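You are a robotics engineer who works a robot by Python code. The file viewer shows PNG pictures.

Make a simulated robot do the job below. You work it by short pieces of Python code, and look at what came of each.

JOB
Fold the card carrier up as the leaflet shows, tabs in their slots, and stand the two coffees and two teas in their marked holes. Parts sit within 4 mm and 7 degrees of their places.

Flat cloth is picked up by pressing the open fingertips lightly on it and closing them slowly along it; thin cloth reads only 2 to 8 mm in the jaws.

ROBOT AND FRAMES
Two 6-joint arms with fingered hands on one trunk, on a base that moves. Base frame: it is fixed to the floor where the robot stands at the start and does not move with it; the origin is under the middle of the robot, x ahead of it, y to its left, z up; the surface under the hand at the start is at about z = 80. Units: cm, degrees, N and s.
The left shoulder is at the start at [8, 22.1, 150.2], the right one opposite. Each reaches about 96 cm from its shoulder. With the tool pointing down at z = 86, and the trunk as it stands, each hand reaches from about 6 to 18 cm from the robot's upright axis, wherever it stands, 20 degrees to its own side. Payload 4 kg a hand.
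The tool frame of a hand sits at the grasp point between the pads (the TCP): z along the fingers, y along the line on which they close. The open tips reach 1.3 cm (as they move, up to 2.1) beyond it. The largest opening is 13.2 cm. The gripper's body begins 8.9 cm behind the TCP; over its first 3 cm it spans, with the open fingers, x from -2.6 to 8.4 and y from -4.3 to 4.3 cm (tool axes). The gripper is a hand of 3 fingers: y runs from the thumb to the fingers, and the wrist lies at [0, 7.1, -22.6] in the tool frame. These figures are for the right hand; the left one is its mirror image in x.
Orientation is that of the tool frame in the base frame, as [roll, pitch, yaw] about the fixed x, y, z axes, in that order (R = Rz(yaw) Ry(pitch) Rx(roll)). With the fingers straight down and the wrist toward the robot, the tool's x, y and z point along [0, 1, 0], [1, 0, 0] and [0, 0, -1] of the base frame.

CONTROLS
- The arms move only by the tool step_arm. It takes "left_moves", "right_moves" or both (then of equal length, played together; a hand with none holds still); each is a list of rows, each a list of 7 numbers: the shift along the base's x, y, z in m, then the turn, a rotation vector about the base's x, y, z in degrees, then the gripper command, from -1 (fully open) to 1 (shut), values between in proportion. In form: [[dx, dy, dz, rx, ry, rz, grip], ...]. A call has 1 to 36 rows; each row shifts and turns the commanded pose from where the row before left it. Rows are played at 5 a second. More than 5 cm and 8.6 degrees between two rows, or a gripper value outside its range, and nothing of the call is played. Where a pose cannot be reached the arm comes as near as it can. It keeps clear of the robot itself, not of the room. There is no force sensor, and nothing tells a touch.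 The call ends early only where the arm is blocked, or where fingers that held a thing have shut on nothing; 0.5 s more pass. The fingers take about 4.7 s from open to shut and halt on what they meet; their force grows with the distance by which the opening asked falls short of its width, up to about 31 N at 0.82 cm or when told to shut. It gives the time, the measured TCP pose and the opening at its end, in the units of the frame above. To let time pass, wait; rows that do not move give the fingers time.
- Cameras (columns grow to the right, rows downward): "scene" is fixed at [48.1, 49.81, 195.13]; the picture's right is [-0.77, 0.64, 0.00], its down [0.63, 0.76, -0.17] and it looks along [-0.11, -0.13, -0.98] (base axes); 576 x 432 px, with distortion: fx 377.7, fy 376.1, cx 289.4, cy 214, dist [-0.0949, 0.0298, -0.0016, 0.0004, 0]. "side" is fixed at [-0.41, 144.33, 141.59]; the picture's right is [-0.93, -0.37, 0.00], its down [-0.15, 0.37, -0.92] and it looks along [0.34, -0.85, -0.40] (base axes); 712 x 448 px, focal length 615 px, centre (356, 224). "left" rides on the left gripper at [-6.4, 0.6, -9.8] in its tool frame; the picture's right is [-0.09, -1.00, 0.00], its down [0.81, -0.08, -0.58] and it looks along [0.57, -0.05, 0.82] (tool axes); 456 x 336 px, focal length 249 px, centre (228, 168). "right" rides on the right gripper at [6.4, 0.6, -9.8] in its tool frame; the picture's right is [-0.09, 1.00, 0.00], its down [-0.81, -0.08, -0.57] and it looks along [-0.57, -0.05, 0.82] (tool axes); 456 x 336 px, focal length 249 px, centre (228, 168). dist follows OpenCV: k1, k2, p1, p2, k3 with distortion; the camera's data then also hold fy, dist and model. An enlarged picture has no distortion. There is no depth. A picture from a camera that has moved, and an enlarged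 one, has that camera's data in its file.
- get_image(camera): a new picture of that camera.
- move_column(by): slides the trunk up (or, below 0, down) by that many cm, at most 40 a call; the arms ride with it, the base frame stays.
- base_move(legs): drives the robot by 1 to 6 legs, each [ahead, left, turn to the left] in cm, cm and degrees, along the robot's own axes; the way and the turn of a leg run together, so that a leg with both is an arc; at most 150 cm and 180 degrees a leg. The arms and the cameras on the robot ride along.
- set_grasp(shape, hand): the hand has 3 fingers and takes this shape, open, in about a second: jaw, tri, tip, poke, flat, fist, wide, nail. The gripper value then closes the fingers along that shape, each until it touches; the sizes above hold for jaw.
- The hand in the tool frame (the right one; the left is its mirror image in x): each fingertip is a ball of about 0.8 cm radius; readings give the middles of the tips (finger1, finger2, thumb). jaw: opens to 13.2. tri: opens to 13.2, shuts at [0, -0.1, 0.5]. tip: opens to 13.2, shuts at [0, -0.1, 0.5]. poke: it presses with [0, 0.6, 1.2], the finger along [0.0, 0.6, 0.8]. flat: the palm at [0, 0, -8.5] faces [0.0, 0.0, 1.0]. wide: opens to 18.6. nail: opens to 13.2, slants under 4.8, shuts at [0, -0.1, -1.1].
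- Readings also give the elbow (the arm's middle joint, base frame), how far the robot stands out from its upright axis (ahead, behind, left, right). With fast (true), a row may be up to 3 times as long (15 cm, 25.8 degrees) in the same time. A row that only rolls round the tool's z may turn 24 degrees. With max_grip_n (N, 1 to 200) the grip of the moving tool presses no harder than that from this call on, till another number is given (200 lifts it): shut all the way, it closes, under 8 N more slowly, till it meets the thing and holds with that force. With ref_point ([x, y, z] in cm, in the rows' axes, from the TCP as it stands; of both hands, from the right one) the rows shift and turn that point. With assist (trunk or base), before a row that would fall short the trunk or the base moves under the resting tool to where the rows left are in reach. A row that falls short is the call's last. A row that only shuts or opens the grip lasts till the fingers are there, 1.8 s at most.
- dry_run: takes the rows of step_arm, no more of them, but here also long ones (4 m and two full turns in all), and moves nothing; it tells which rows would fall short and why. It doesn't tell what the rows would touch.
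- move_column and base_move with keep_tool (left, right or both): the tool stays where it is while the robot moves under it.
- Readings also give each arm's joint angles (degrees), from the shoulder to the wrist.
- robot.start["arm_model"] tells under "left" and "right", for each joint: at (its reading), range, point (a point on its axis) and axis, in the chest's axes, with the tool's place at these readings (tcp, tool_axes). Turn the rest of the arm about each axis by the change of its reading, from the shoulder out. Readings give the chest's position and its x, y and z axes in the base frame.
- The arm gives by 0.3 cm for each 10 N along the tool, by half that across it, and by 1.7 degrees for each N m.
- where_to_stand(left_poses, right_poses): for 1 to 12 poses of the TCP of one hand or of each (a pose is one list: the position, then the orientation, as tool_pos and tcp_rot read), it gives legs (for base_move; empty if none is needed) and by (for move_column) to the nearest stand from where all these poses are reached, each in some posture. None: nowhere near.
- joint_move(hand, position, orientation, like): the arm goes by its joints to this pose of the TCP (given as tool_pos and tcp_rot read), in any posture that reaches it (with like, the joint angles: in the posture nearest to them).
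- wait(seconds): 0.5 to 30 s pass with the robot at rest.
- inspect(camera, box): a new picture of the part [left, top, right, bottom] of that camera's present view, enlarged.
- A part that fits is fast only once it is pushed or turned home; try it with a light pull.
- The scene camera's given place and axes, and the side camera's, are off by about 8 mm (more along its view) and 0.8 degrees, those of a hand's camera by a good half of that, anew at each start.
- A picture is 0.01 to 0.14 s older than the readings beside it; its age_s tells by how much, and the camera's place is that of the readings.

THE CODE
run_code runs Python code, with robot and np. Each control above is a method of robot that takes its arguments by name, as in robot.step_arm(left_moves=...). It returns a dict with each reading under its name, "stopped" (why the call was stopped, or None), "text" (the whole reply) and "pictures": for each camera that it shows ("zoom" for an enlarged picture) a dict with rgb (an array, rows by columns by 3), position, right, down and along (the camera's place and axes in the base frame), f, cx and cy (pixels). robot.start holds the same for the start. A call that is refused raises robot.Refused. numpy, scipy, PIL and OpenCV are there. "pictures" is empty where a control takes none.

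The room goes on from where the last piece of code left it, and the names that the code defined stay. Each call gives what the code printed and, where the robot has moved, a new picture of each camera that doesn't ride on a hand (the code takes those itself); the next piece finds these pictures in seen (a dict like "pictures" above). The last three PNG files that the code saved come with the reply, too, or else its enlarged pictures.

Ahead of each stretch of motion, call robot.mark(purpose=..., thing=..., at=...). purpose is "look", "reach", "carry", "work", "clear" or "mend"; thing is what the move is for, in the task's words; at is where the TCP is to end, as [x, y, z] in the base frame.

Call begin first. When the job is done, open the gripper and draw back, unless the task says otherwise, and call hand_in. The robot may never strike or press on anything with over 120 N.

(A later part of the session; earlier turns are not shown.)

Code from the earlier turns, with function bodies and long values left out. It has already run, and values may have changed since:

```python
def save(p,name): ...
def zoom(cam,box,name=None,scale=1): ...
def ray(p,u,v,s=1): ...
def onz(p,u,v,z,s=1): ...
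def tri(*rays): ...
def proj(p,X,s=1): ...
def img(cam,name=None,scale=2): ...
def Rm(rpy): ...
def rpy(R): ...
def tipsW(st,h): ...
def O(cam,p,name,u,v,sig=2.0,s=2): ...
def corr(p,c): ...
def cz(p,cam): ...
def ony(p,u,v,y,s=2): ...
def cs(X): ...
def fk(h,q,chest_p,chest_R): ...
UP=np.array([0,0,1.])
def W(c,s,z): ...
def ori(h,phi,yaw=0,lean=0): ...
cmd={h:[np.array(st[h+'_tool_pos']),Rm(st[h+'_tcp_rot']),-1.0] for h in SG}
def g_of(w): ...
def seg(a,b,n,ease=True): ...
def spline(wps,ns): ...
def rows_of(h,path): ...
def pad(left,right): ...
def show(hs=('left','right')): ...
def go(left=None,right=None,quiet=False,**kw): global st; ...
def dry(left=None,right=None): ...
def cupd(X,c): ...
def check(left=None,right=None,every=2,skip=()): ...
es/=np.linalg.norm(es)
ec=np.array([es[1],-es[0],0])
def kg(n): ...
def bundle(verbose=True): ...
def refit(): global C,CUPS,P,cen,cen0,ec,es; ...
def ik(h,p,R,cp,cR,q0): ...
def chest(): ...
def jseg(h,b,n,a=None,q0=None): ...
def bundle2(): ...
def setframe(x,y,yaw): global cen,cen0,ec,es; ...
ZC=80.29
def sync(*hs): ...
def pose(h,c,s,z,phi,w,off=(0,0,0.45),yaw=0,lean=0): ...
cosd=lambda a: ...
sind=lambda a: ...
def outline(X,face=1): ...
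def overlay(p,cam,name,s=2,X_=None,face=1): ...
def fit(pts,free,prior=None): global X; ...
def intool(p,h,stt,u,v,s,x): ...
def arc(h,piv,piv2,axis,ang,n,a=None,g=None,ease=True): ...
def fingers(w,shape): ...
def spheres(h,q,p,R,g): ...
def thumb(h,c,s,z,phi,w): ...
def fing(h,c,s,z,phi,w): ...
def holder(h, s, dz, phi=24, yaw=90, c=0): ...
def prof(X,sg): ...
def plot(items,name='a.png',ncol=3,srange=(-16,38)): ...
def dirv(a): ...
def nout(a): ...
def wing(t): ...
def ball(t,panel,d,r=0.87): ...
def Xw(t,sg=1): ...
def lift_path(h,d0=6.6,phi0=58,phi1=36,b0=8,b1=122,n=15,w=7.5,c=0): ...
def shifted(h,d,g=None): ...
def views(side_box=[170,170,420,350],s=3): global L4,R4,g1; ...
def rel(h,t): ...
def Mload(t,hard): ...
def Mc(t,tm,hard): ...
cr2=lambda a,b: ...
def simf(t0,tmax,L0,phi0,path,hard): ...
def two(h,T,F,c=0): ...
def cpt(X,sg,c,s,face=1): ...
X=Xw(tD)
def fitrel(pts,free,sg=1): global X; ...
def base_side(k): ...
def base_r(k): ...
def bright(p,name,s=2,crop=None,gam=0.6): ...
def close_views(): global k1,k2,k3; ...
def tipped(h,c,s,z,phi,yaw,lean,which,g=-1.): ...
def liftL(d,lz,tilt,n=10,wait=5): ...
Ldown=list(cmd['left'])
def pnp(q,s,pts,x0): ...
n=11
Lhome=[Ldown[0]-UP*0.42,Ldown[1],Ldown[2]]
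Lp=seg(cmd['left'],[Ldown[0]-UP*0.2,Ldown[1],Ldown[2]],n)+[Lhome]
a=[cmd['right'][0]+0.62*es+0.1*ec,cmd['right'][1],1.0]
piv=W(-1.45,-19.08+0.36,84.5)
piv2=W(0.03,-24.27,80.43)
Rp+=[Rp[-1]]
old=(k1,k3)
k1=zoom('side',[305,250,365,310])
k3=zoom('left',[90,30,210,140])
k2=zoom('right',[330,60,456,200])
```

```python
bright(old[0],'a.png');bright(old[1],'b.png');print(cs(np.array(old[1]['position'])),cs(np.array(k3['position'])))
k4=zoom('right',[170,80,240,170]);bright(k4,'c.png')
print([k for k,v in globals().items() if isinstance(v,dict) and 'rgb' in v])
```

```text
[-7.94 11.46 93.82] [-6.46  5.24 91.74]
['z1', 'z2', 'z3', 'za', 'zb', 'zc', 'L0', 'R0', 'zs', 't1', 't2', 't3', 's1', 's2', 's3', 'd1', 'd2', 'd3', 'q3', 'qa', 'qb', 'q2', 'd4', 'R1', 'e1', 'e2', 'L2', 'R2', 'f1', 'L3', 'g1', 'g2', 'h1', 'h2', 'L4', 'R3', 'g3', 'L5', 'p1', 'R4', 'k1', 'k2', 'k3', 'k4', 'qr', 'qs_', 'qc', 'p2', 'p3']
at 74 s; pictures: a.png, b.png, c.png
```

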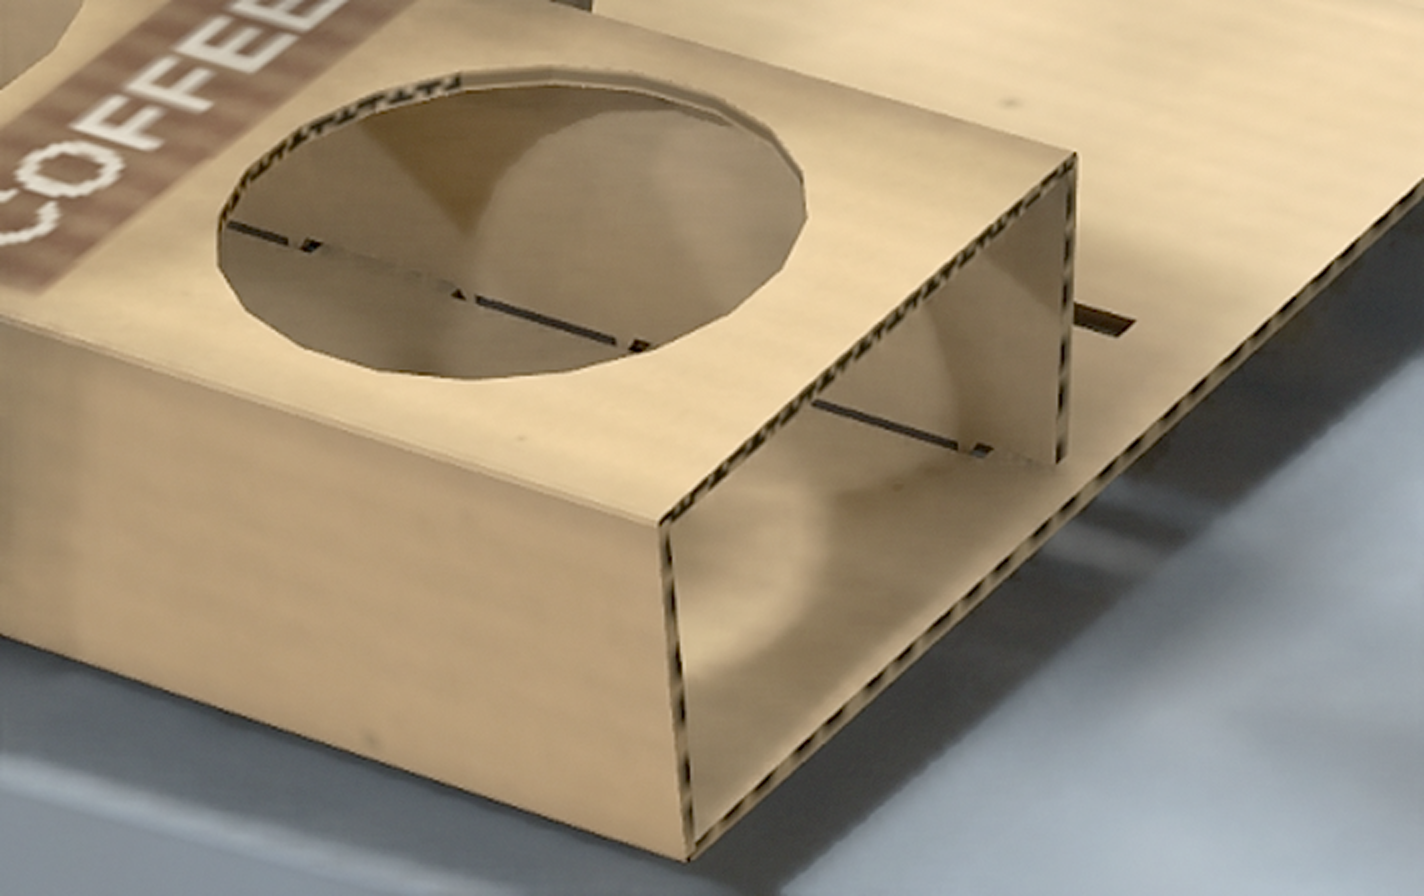

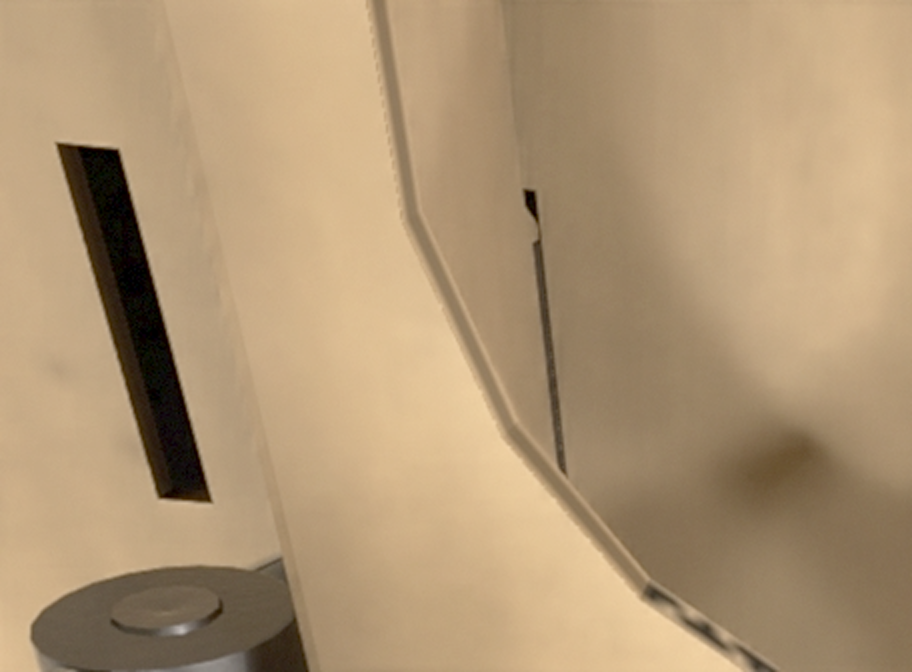

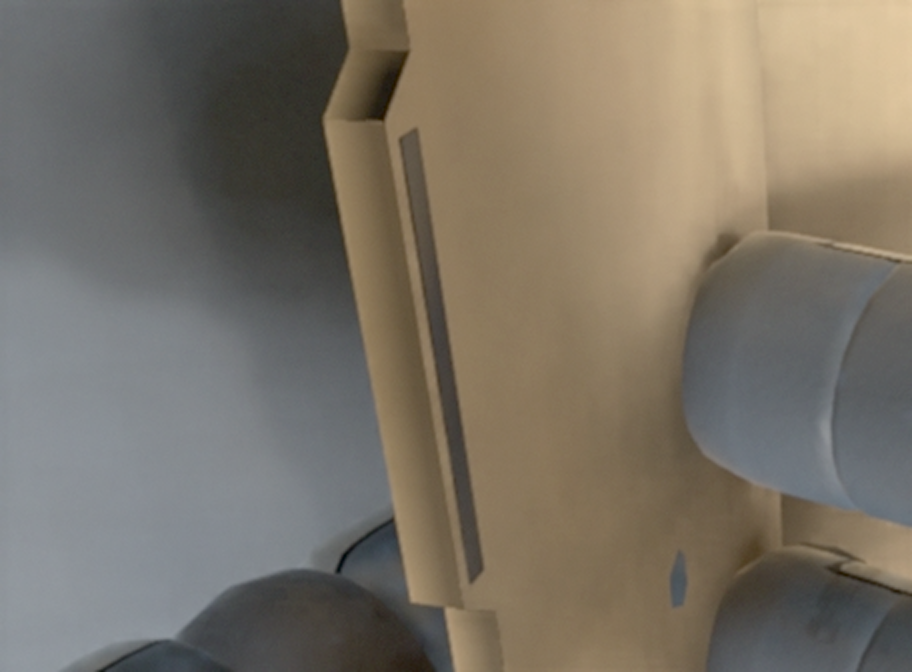

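```python
qS=cz(k1,'side');qL=cz(k3,'left')
for nm,uv in dict(flapend=(803,540),slotR_out=(892,416),slotR_in=(879,429),tab=(716,535),c1=(497,848)).items():
    o,d=ray(qS,*uv,2)
    t=(-10.7-cs(o)[0])/(d@ec);print(nm,'on c=-10.7',cs(o+t*d),'on z',cs(o+d*(ZC-o[2])/d[2]))
for nm,uv in dict(c3=(850,232),c2=(474,538)).items():
    o,d=ray(qS,*uv,2);t=(-10.7-cs(o)[0])/(d@ec);print(nm,'on c=-10.7',cs(o+t*d))
for nm,uv in dict(t1=(430,210),t2=(456,515)).items():
    o,d=ray(qL,*uv,2);print(nm,cs(o+d*(ZC-o[2])/d[2]))
k5=zoom('left',[30,30,190,150]);bright(k5,'a.png');overlay(k5,'left','b.png',2);overlay(k1,'side','c.png',2)
```

```text
flapend on c=-10.7 [-10.7    2.93  81.02] on z [-10.02   1.82  80.29]
slotR_out on c=-10.7 [-10.7    0.6   81.82] on z [-9.26 -1.81 80.29]
slotR_in on c=-10.7 [-10.7    0.94  81.78] on z [-9.29 -1.39 80.29]
tab on c=-10.7 [-10.7    5.12  82.15] on z [-8.93  2.3  80.29]
c1 on c=-10.7 [-10.7   10.46  80.16] on z [-10.82  10.64  80.29]
c3 on c=-10.7 [-10.7    1.68  85.11]
c2 on c=-10.7 [-10.7   10.82  84.87]
t1 [-3.82  2.35 80.29]
t2 [-1.45  2.35 80.29]
at 74 s; pictures: a.png, b.png, c.png
```

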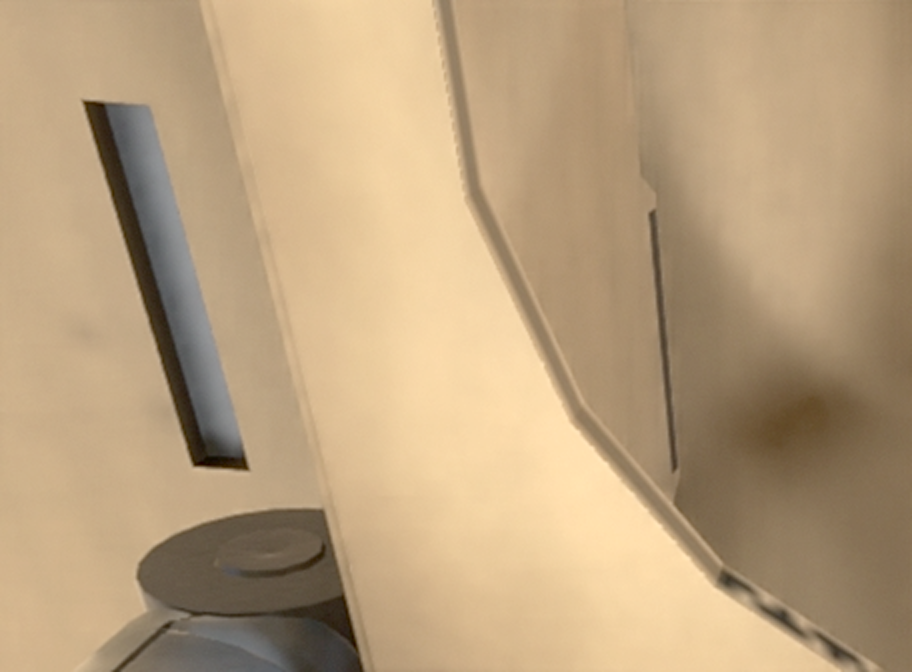

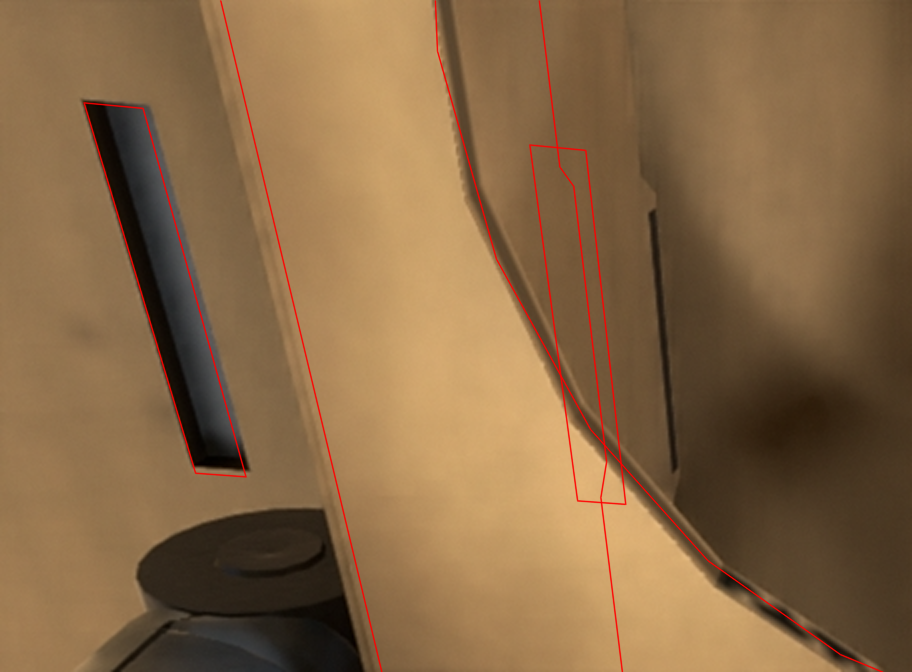

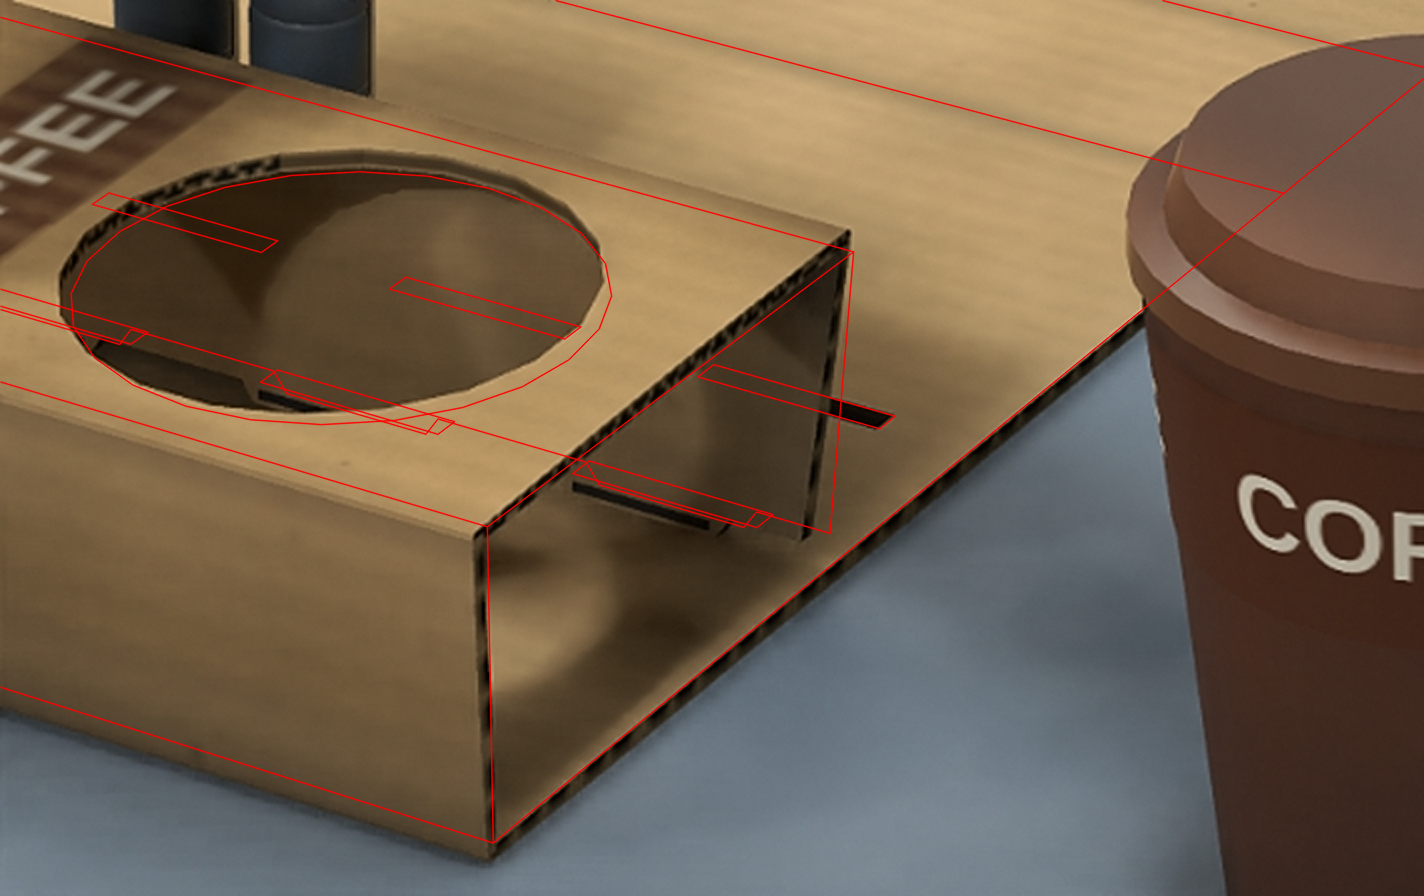

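```python
t=shifted('left',-0.25*es,g_of(9.15))
robot.mark(purpose='mend',thing='left tabs back into their slots',at=[float(v) for v in t[0]])
go([shifted('left',-0.12*es),t,t])
def tabview():
    global k1,k5
    k1=zoom('side',[305,250,365,310]);bright(k1,'a.png');k5=zoom('left',[30,30,190,150]);bright(k5,'b.png');overlay(k5,'left','c.png',2)
tabview()
```

```text
left tcp [ 0.02  5.99 82.22] err [ 0.   -0.1   0.13] rot err [ 0.21 -0.13  0.16] w 9.12 q [-25.6, 20.7, 0.0, 61.4, -40.3, -95.1, -71.9]
   tips [array([-1.1 ,  0.65, 81.44]), array([ 1.24,  0.64, 81.57]), array([ 0.04, 11.51, 82.06])] [[-1.14, 5.36, 0.56], [1.2, 5.37, 0.44], [0.04, -5.51, 0.38]]
clock 75.0 chest [-2.61, 38.29, 146.73] stopped None
at 75 s; pictures: scene, side, a.png, b.png, c.png
```

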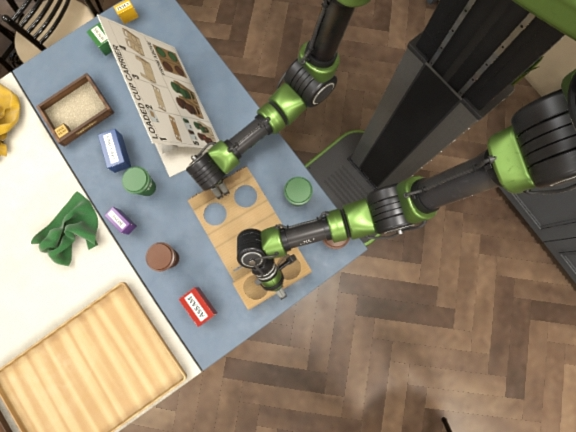

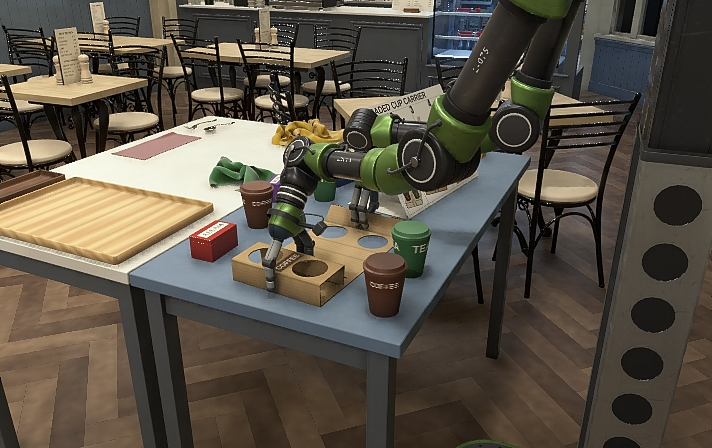

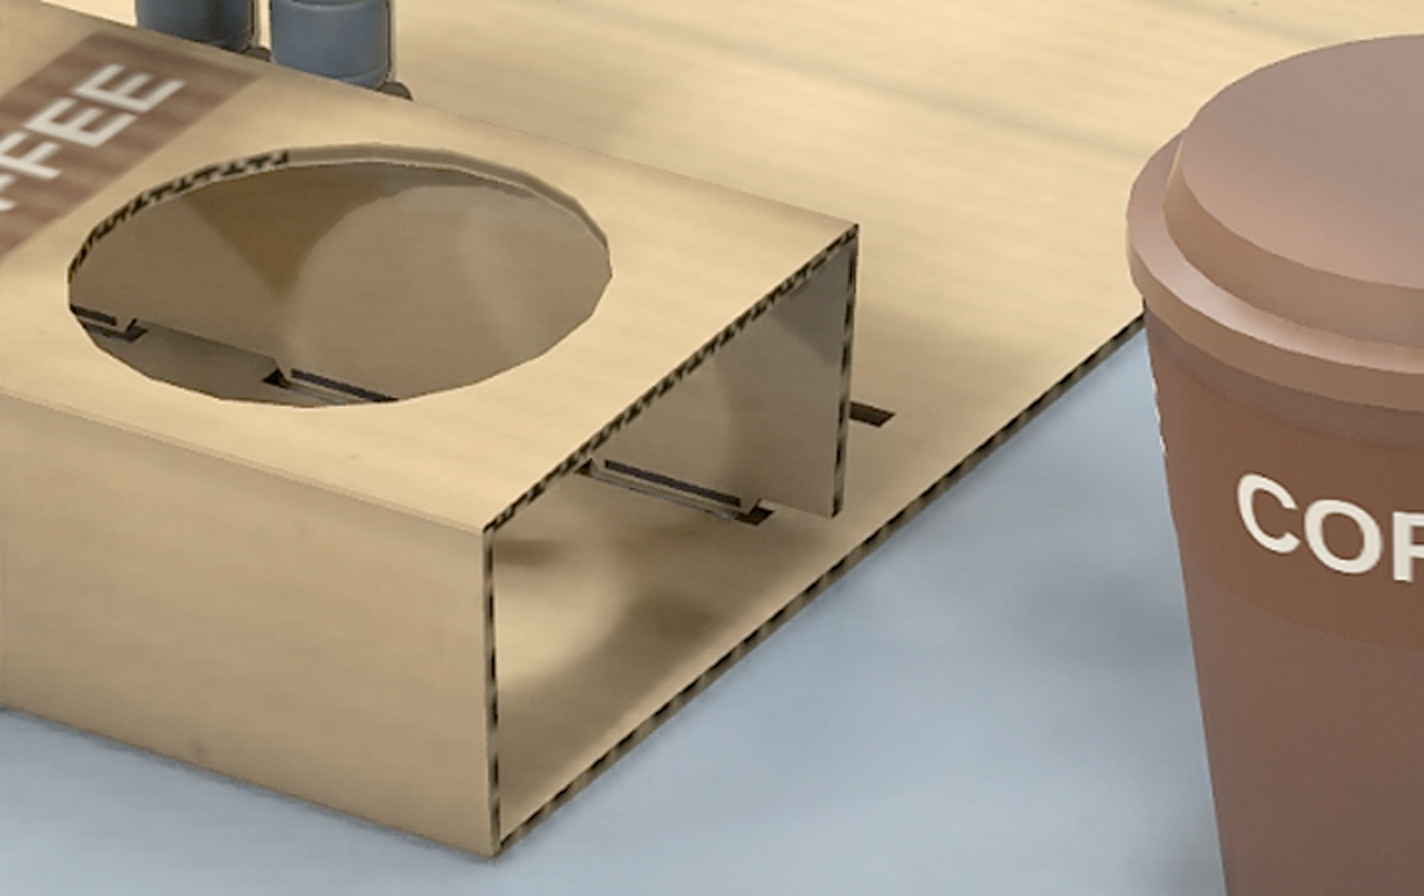

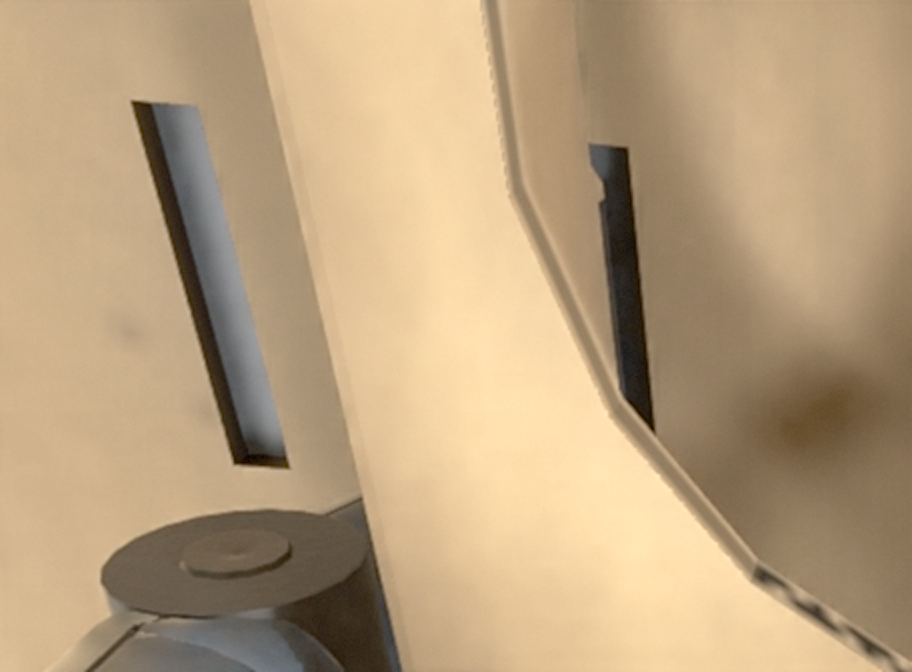

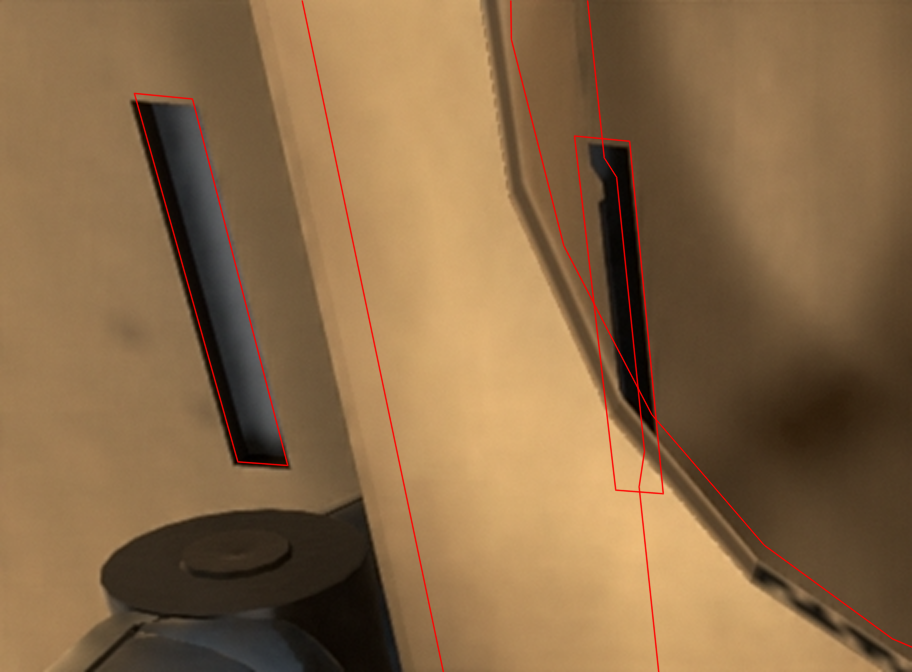

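```python
t1_=shifted('left',0.07*es-0.12*UP);t2_=shifted('left',0.08*es-0.30*UP)
robot.mark(purpose='mend',thing='left tabs back into their slots',at=[float(v) for v in t2_[0]])
go([t1_,t2_,t2_]);tabview()
```

```text
left tcp [ 0.07  6.04 82.01] err [ 0.05 -0.14  0.22] rot err [-0.2  -0.17  0.16] w 9.22 q [-25.4, 20.8, 0.0, 60.9, -40.1, -94.4, -71.9]
   tips [array([-1.05,  0.7 , 81.27]), array([ 1.32,  0.61, 81.21]), array([ 0.1 , 11.56, 81.81])] [[-1.14, 5.36, 0.56], [1.23, 5.45, 0.62], [0.04, -5.51, 0.38]]
clock 76.1 chest [-2.67, 38.28, 146.74] stopped None
at 76 s; pictures: scene, side, a.png, b.png, c.png
```

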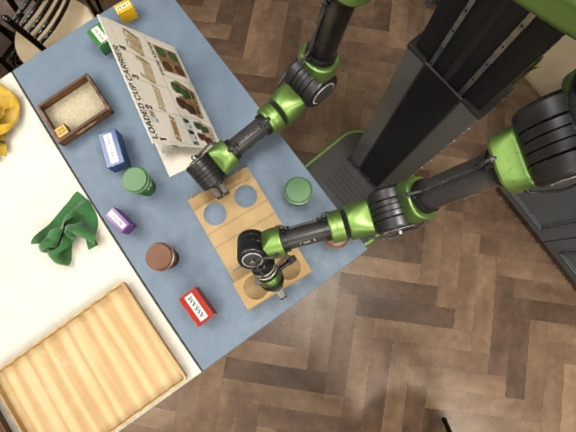

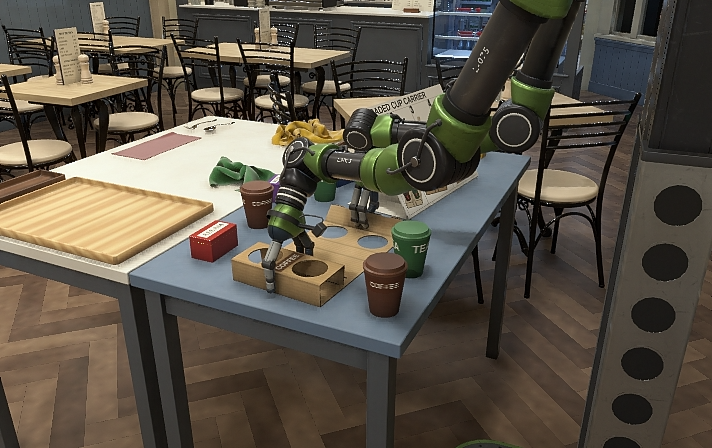

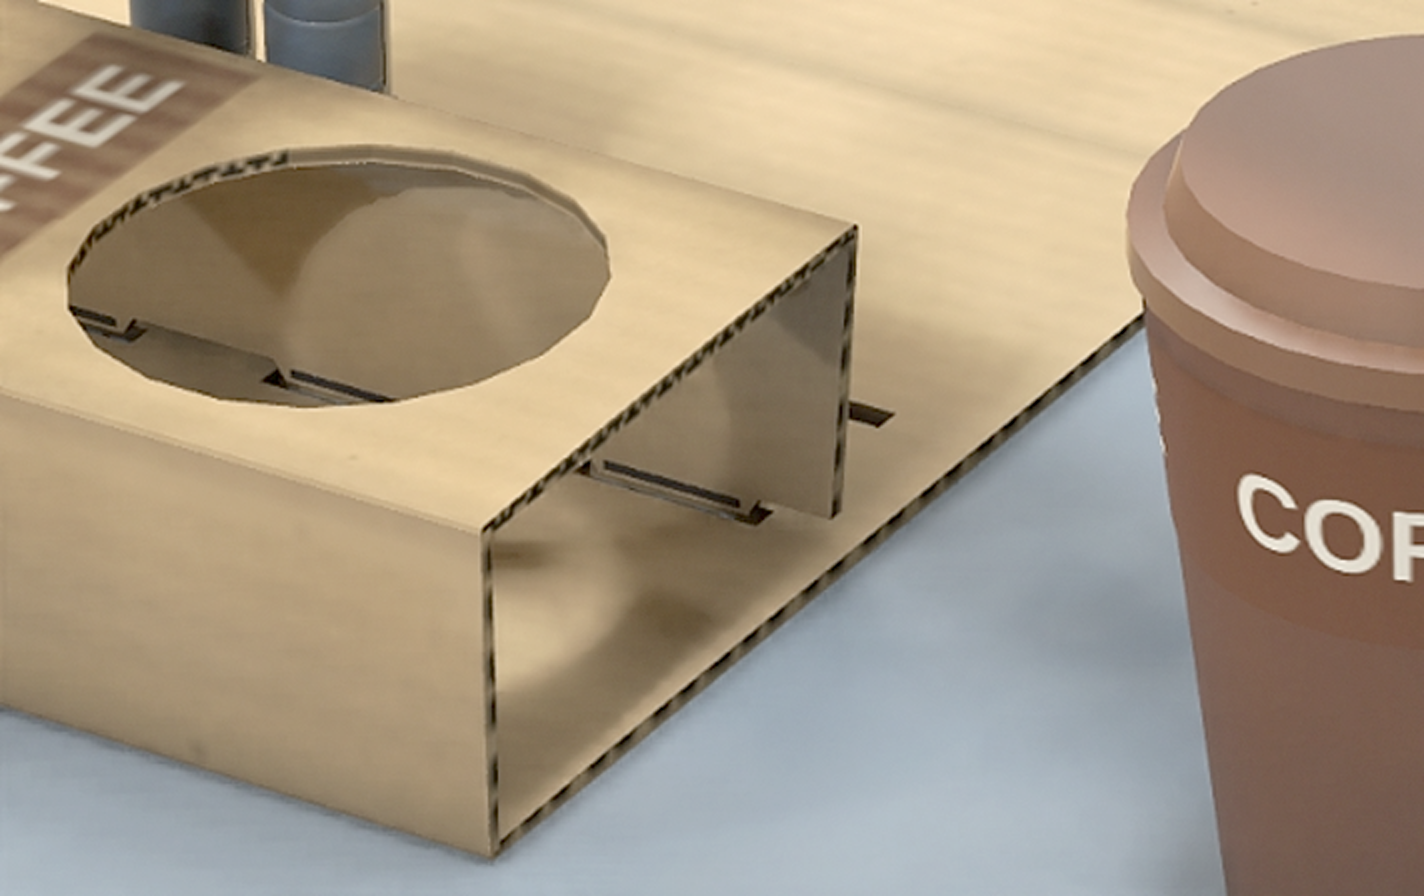

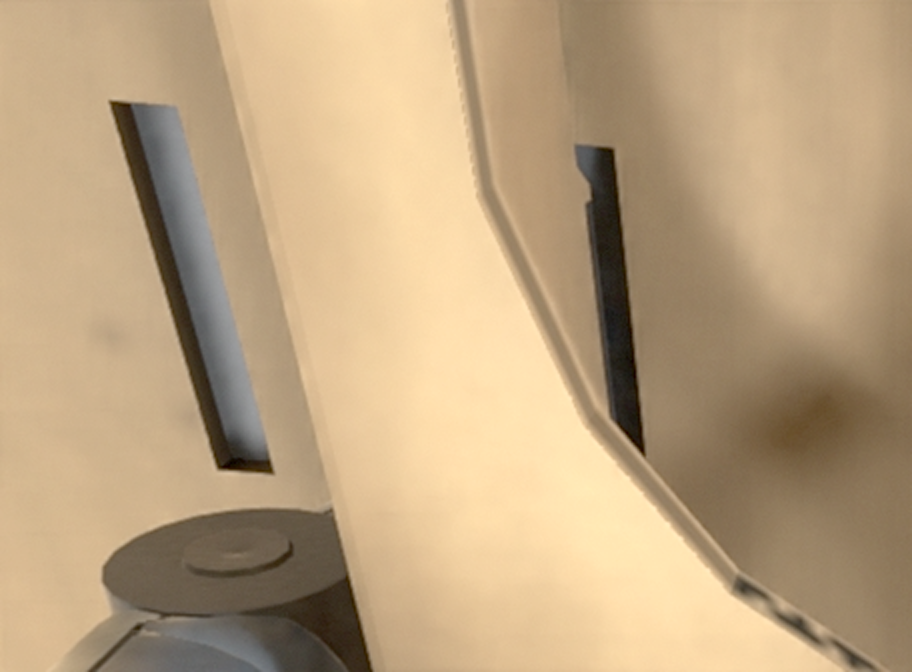

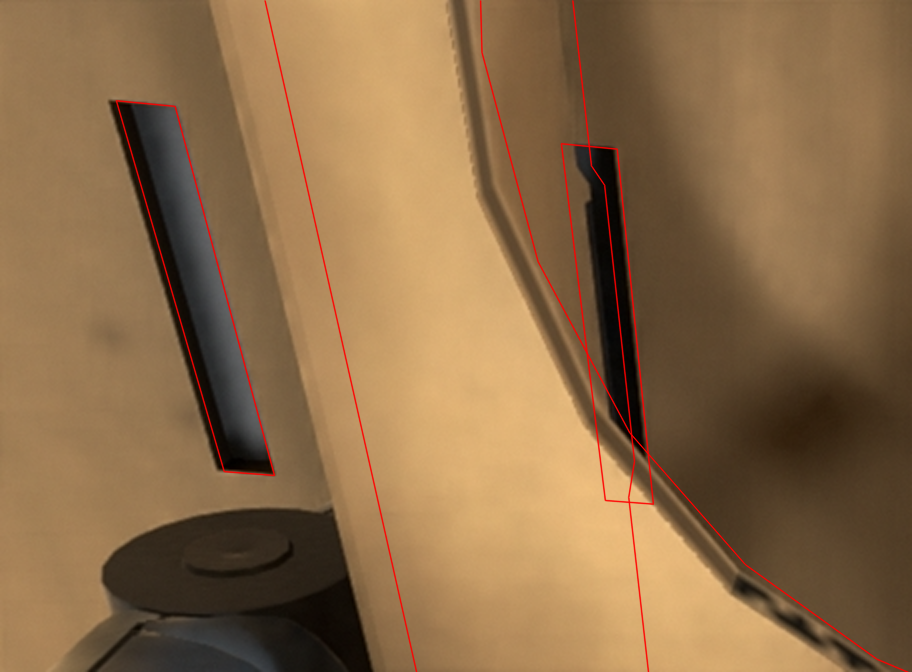

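```python
pv=W(0.03,-24.27,80.43)
A=arc('right',pv,pv,-ec,15,4)
a=A[-1]
o1=[a[0]+0.1*UP-0.3*es,a[1],g_of(3.0)]
w1=pose('right',0.5,24.5,87.5,8,3.0)
w2=thumb('right',7.0,9.0,88.5,52,0.5)
w3=thumb('right',8.3,-2.1,86.25,62,0)
Rp=A+[o1]+spline([o1,w1,w2,w3],[3,7,6])
check(None,Rp,1);dry(None,Rp)
for p in Rp: print(cs(p[0]),cs(p[0]+p[1]@np.array([0,-.87-(1-p[2])*3.3,.42])))
```

```text
{'left ik': (-0.0, 20), 'left leaflet': (30.7, (0, 'wrist')), 'left cups': (9.1, (0, 'cam', 'cofNear')), 'right ik': (-0.0, 20), 'right leaflet': (4.8, (0, 'body')), 'right cups': (9.5, (18, 'body', 'cofFar')), 'arms': (3.8, (18, 'prox', 'dist'))}
{'left': array([-25.,  21.,   0.,  61., -40., -94., -72.]), 'right': array([-10.,  25.,   0.,  54.,  22., -73., -77.])}
right 21 max step 3.091720854427987 6.2857142857142945
every row is in reach
right fingertips at the last pose, as now bent (base frame): [[58.4, 42.4, 88.0], [60.7, 42.1, 88.0], [59.4, 41.2, 86.8]]
[  0.03 -25.6   81.85] [  0.03 -26.37  81.27]
[  0.03 -25.48  81.96] [  0.03 -26.3   81.44]
[  0.03 -25.35  82.05] [  0.03 -26.21  81.6 ]
[  0.03 -25.27  82.1 ] [  0.03 -26.15  81.7 ]
[  0.03 -25.57  82.2 ] [  0.03 -27.95  81.82]
[  0.1  -25.43  83.58] [  0.1  -27.78  83.08]
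[  0.27 -25.06  86.24] [  0.27 -27.38  85.62]
[  0.5  -24.56  87.95] [  0.5  -26.85  87.2 ]
[  0.99 -23.53  88.39] [  0.99 -25.55  87.44]
[  1.88 -21.67  88.77] [  1.88 -23.41  87.67]
[  3.01 -19.23  89.08] [  3.01 -20.68  87.88]
[  4.23 -16.46  89.33] [  4.23 -17.62  88.07]
[  5.4  -13.61  89.5 ] [  5.4  -14.48  88.24]
[  6.38 -10.92  89.61] [  6.38 -11.52  88.38]
[ 7.   -8.64 89.64] [ 7.  -9.  88.5]
[ 7.37 -6.46 89.46] [ 7.37 -6.76 88.34]
[ 7.69 -4.08 89.01] [ 7.69 -4.33 87.92]
[ 7.95 -1.76 88.43] [ 7.95 -1.95 87.37]
[ 8.14  0.23 87.84] [ 8.14  0.09 86.81]
[ 8.26  1.62 87.4 ] [ 8.26  1.53 86.39]
[ 8.3   2.14 87.22] [ 8.3   2.1  86.25]
at 76 s; pictures: scene, side
```

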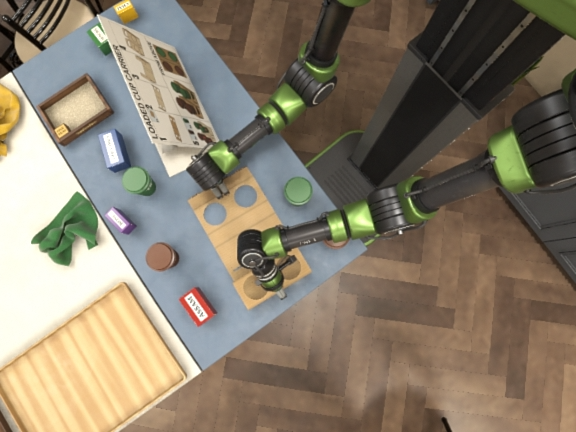

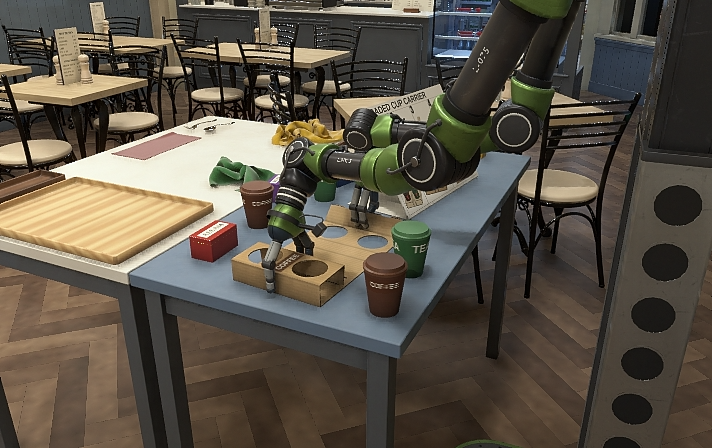

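```python
o0=[a[0]-0.5*es,a[1],g_of(1.2)]
o1=[a[0]-1.2*es+0.1*UP,a[1],g_of(2.4)]
o2=[a[0]-1.9*es+0.4*UP,a[1],g_of(3.2)]
w1=pose('right',0.3,26.6,86.8,5,3.0)
Rp=A+[o0,o1,o2]+spline([o2,w1,w2,w3],[3,8,6])
check(None,Rp,1)
robot.mark(purpose='work',thing='right end flap',at=[float(v) for v in a[0]])
go(None,A,quiet=True)
robot.mark(purpose='mend',thing='left deck edge, to press the tabs home',at=[float(v) for v in w3[0]])
go(None,Rp[4:])
X[6:9]=[0,0,35]
R4=img('right','b.png',2);k5=zoom('left',[30,30,190,150]);bright(k5,'a.png');g1=zoom('side',[170,170,420,350]);overlay(g1,'side','c.png')
```

```text
{'left ik': (-0.0, 23), 'left leaflet': (30.7, (0, 'wrist')), 'left cups': (9.1, (0, 'cam', 'cofNear')), 'right ik': (-0.0, 23), 'right leaflet': (4.2, (8, 'prox')), 'right cups': (9.5, (21, 'body', 'cofFar')), 'arms': (3.8, (21, 'prox', 'dist'))}
{'left': array([-25.,  21.,   0.,  61., -40., -94., -72.]), 'right': array([-10.,  25.,   0.,  54.,  22., -73., -77.])}
right tcp [ 8.41  2.09 87.28] err [ 0.1  -0.07  0.06] rot err [-0.51 -0.02  0.06] w 0.01 q [-9.9, 25.3, 0.0, 53.9, 21.2, -72.9, -76.5]
   tips [array([ 7.21,  2.63, 87.48]), array([ 9.59,  2.67, 87.54]), array([ 8.39,  2.03, 86.72])] [[1.2, 0.44, 0.38], [-1.18, 0.51, 0.39], [0.02, -0.52, 0.22]]
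clock 82.1 chest [-2.56, 38.45, 146.71] stopped None
at 82 s; pictures: scene, side, b.png, a.png, c.png
```

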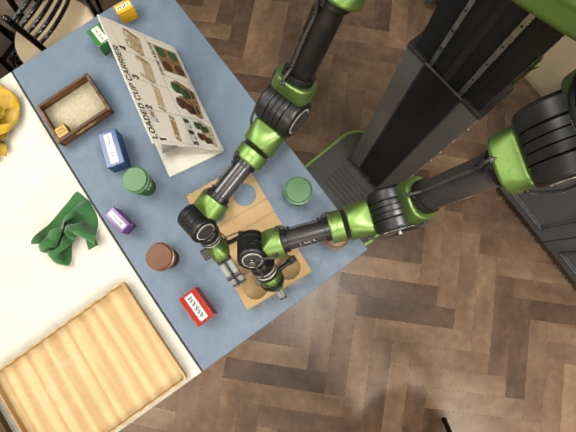

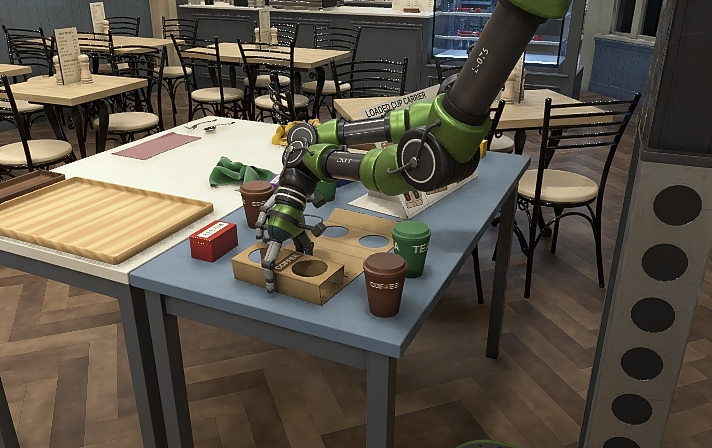

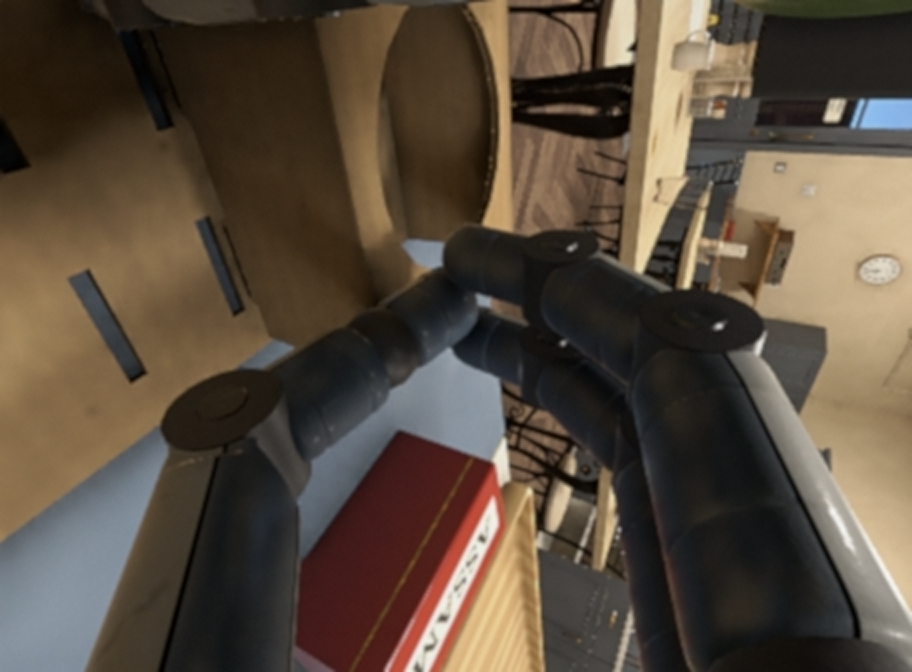

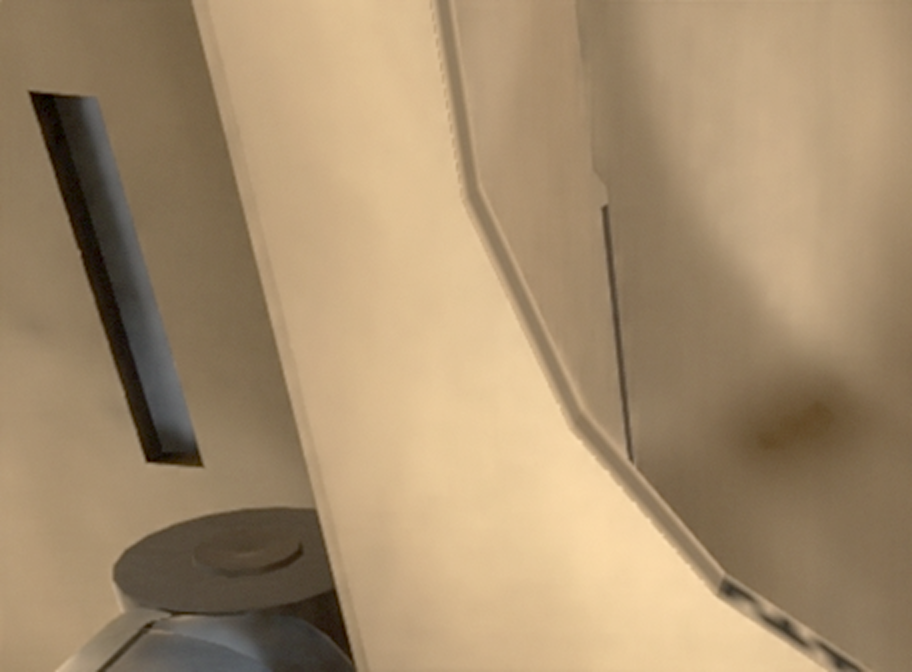

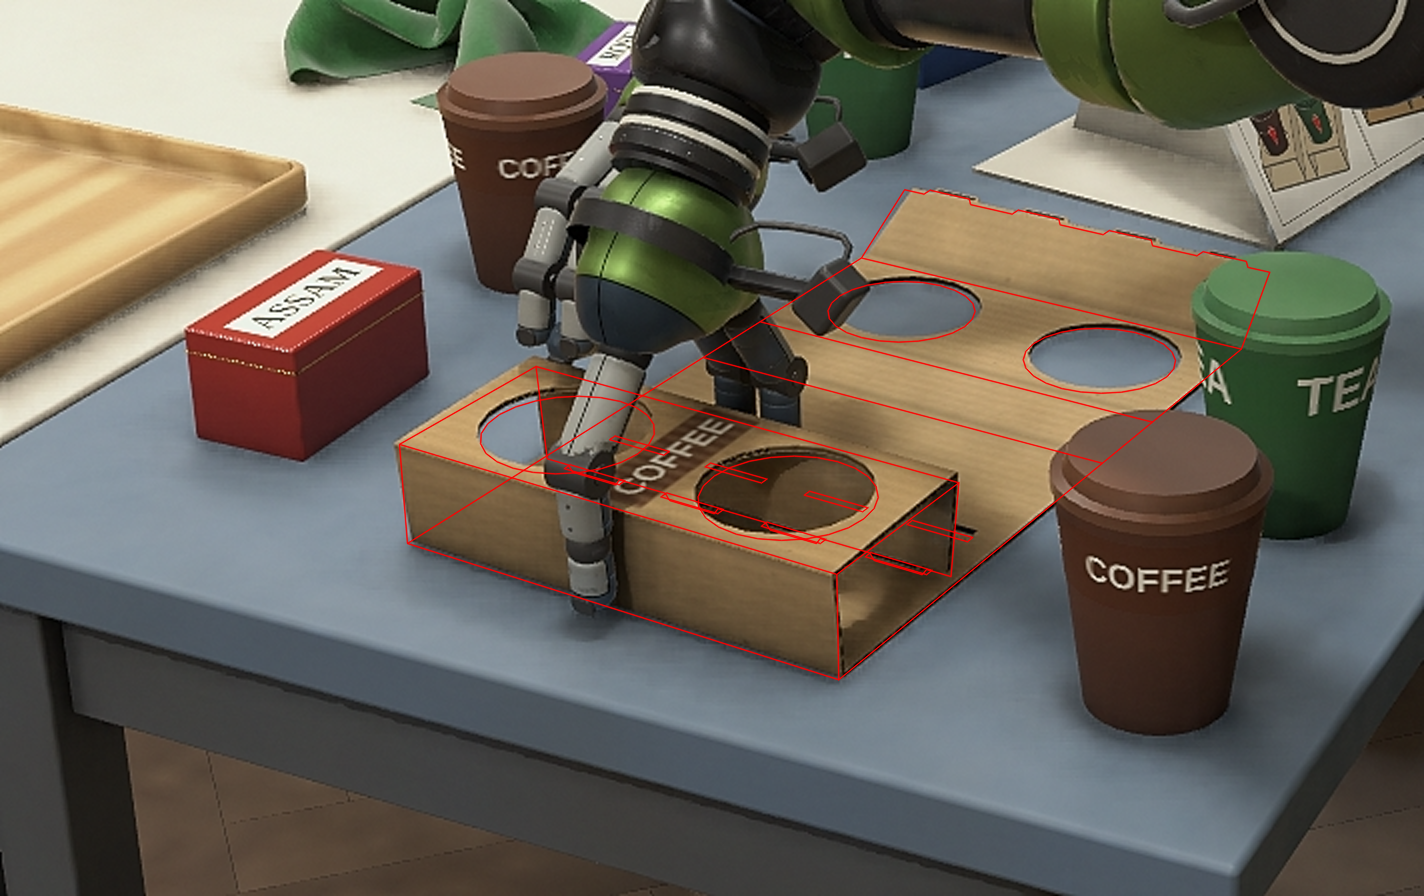

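```python
k6=zoom('right',[20,0,220,200]);bright(k6,'b.png');k1=zoom('side',[305,250,365,310]);bright(k1,'a.png');k5=zoom('left',[30,30,190,150]);bright(k5,'c.png');show(('left',))
```

```text
left tcp [ 0.05  6.02 81.91] err [ 0.03 -0.15  0.12] rot err [-0.2  -0.17 -0.04] w 9.3 q [-25.4, 20.7, 0.0, 61.1, -40.0, -94.5, -71.9]
   tips [array([-1.12,  0.69, 81.15]), array([ 1.21,  0.64, 81.17]), array([ 0.06, 11.5 , 81.68])] [[-1.17, 5.36, 0.58], [1.16, 5.4, 0.57], [0.0, -5.47, 0.41]]
clock 82.1 chest [-2.56, 38.45, 146.71] stopped None
at 82 s; pictures: b.png, a.png, c.png
```

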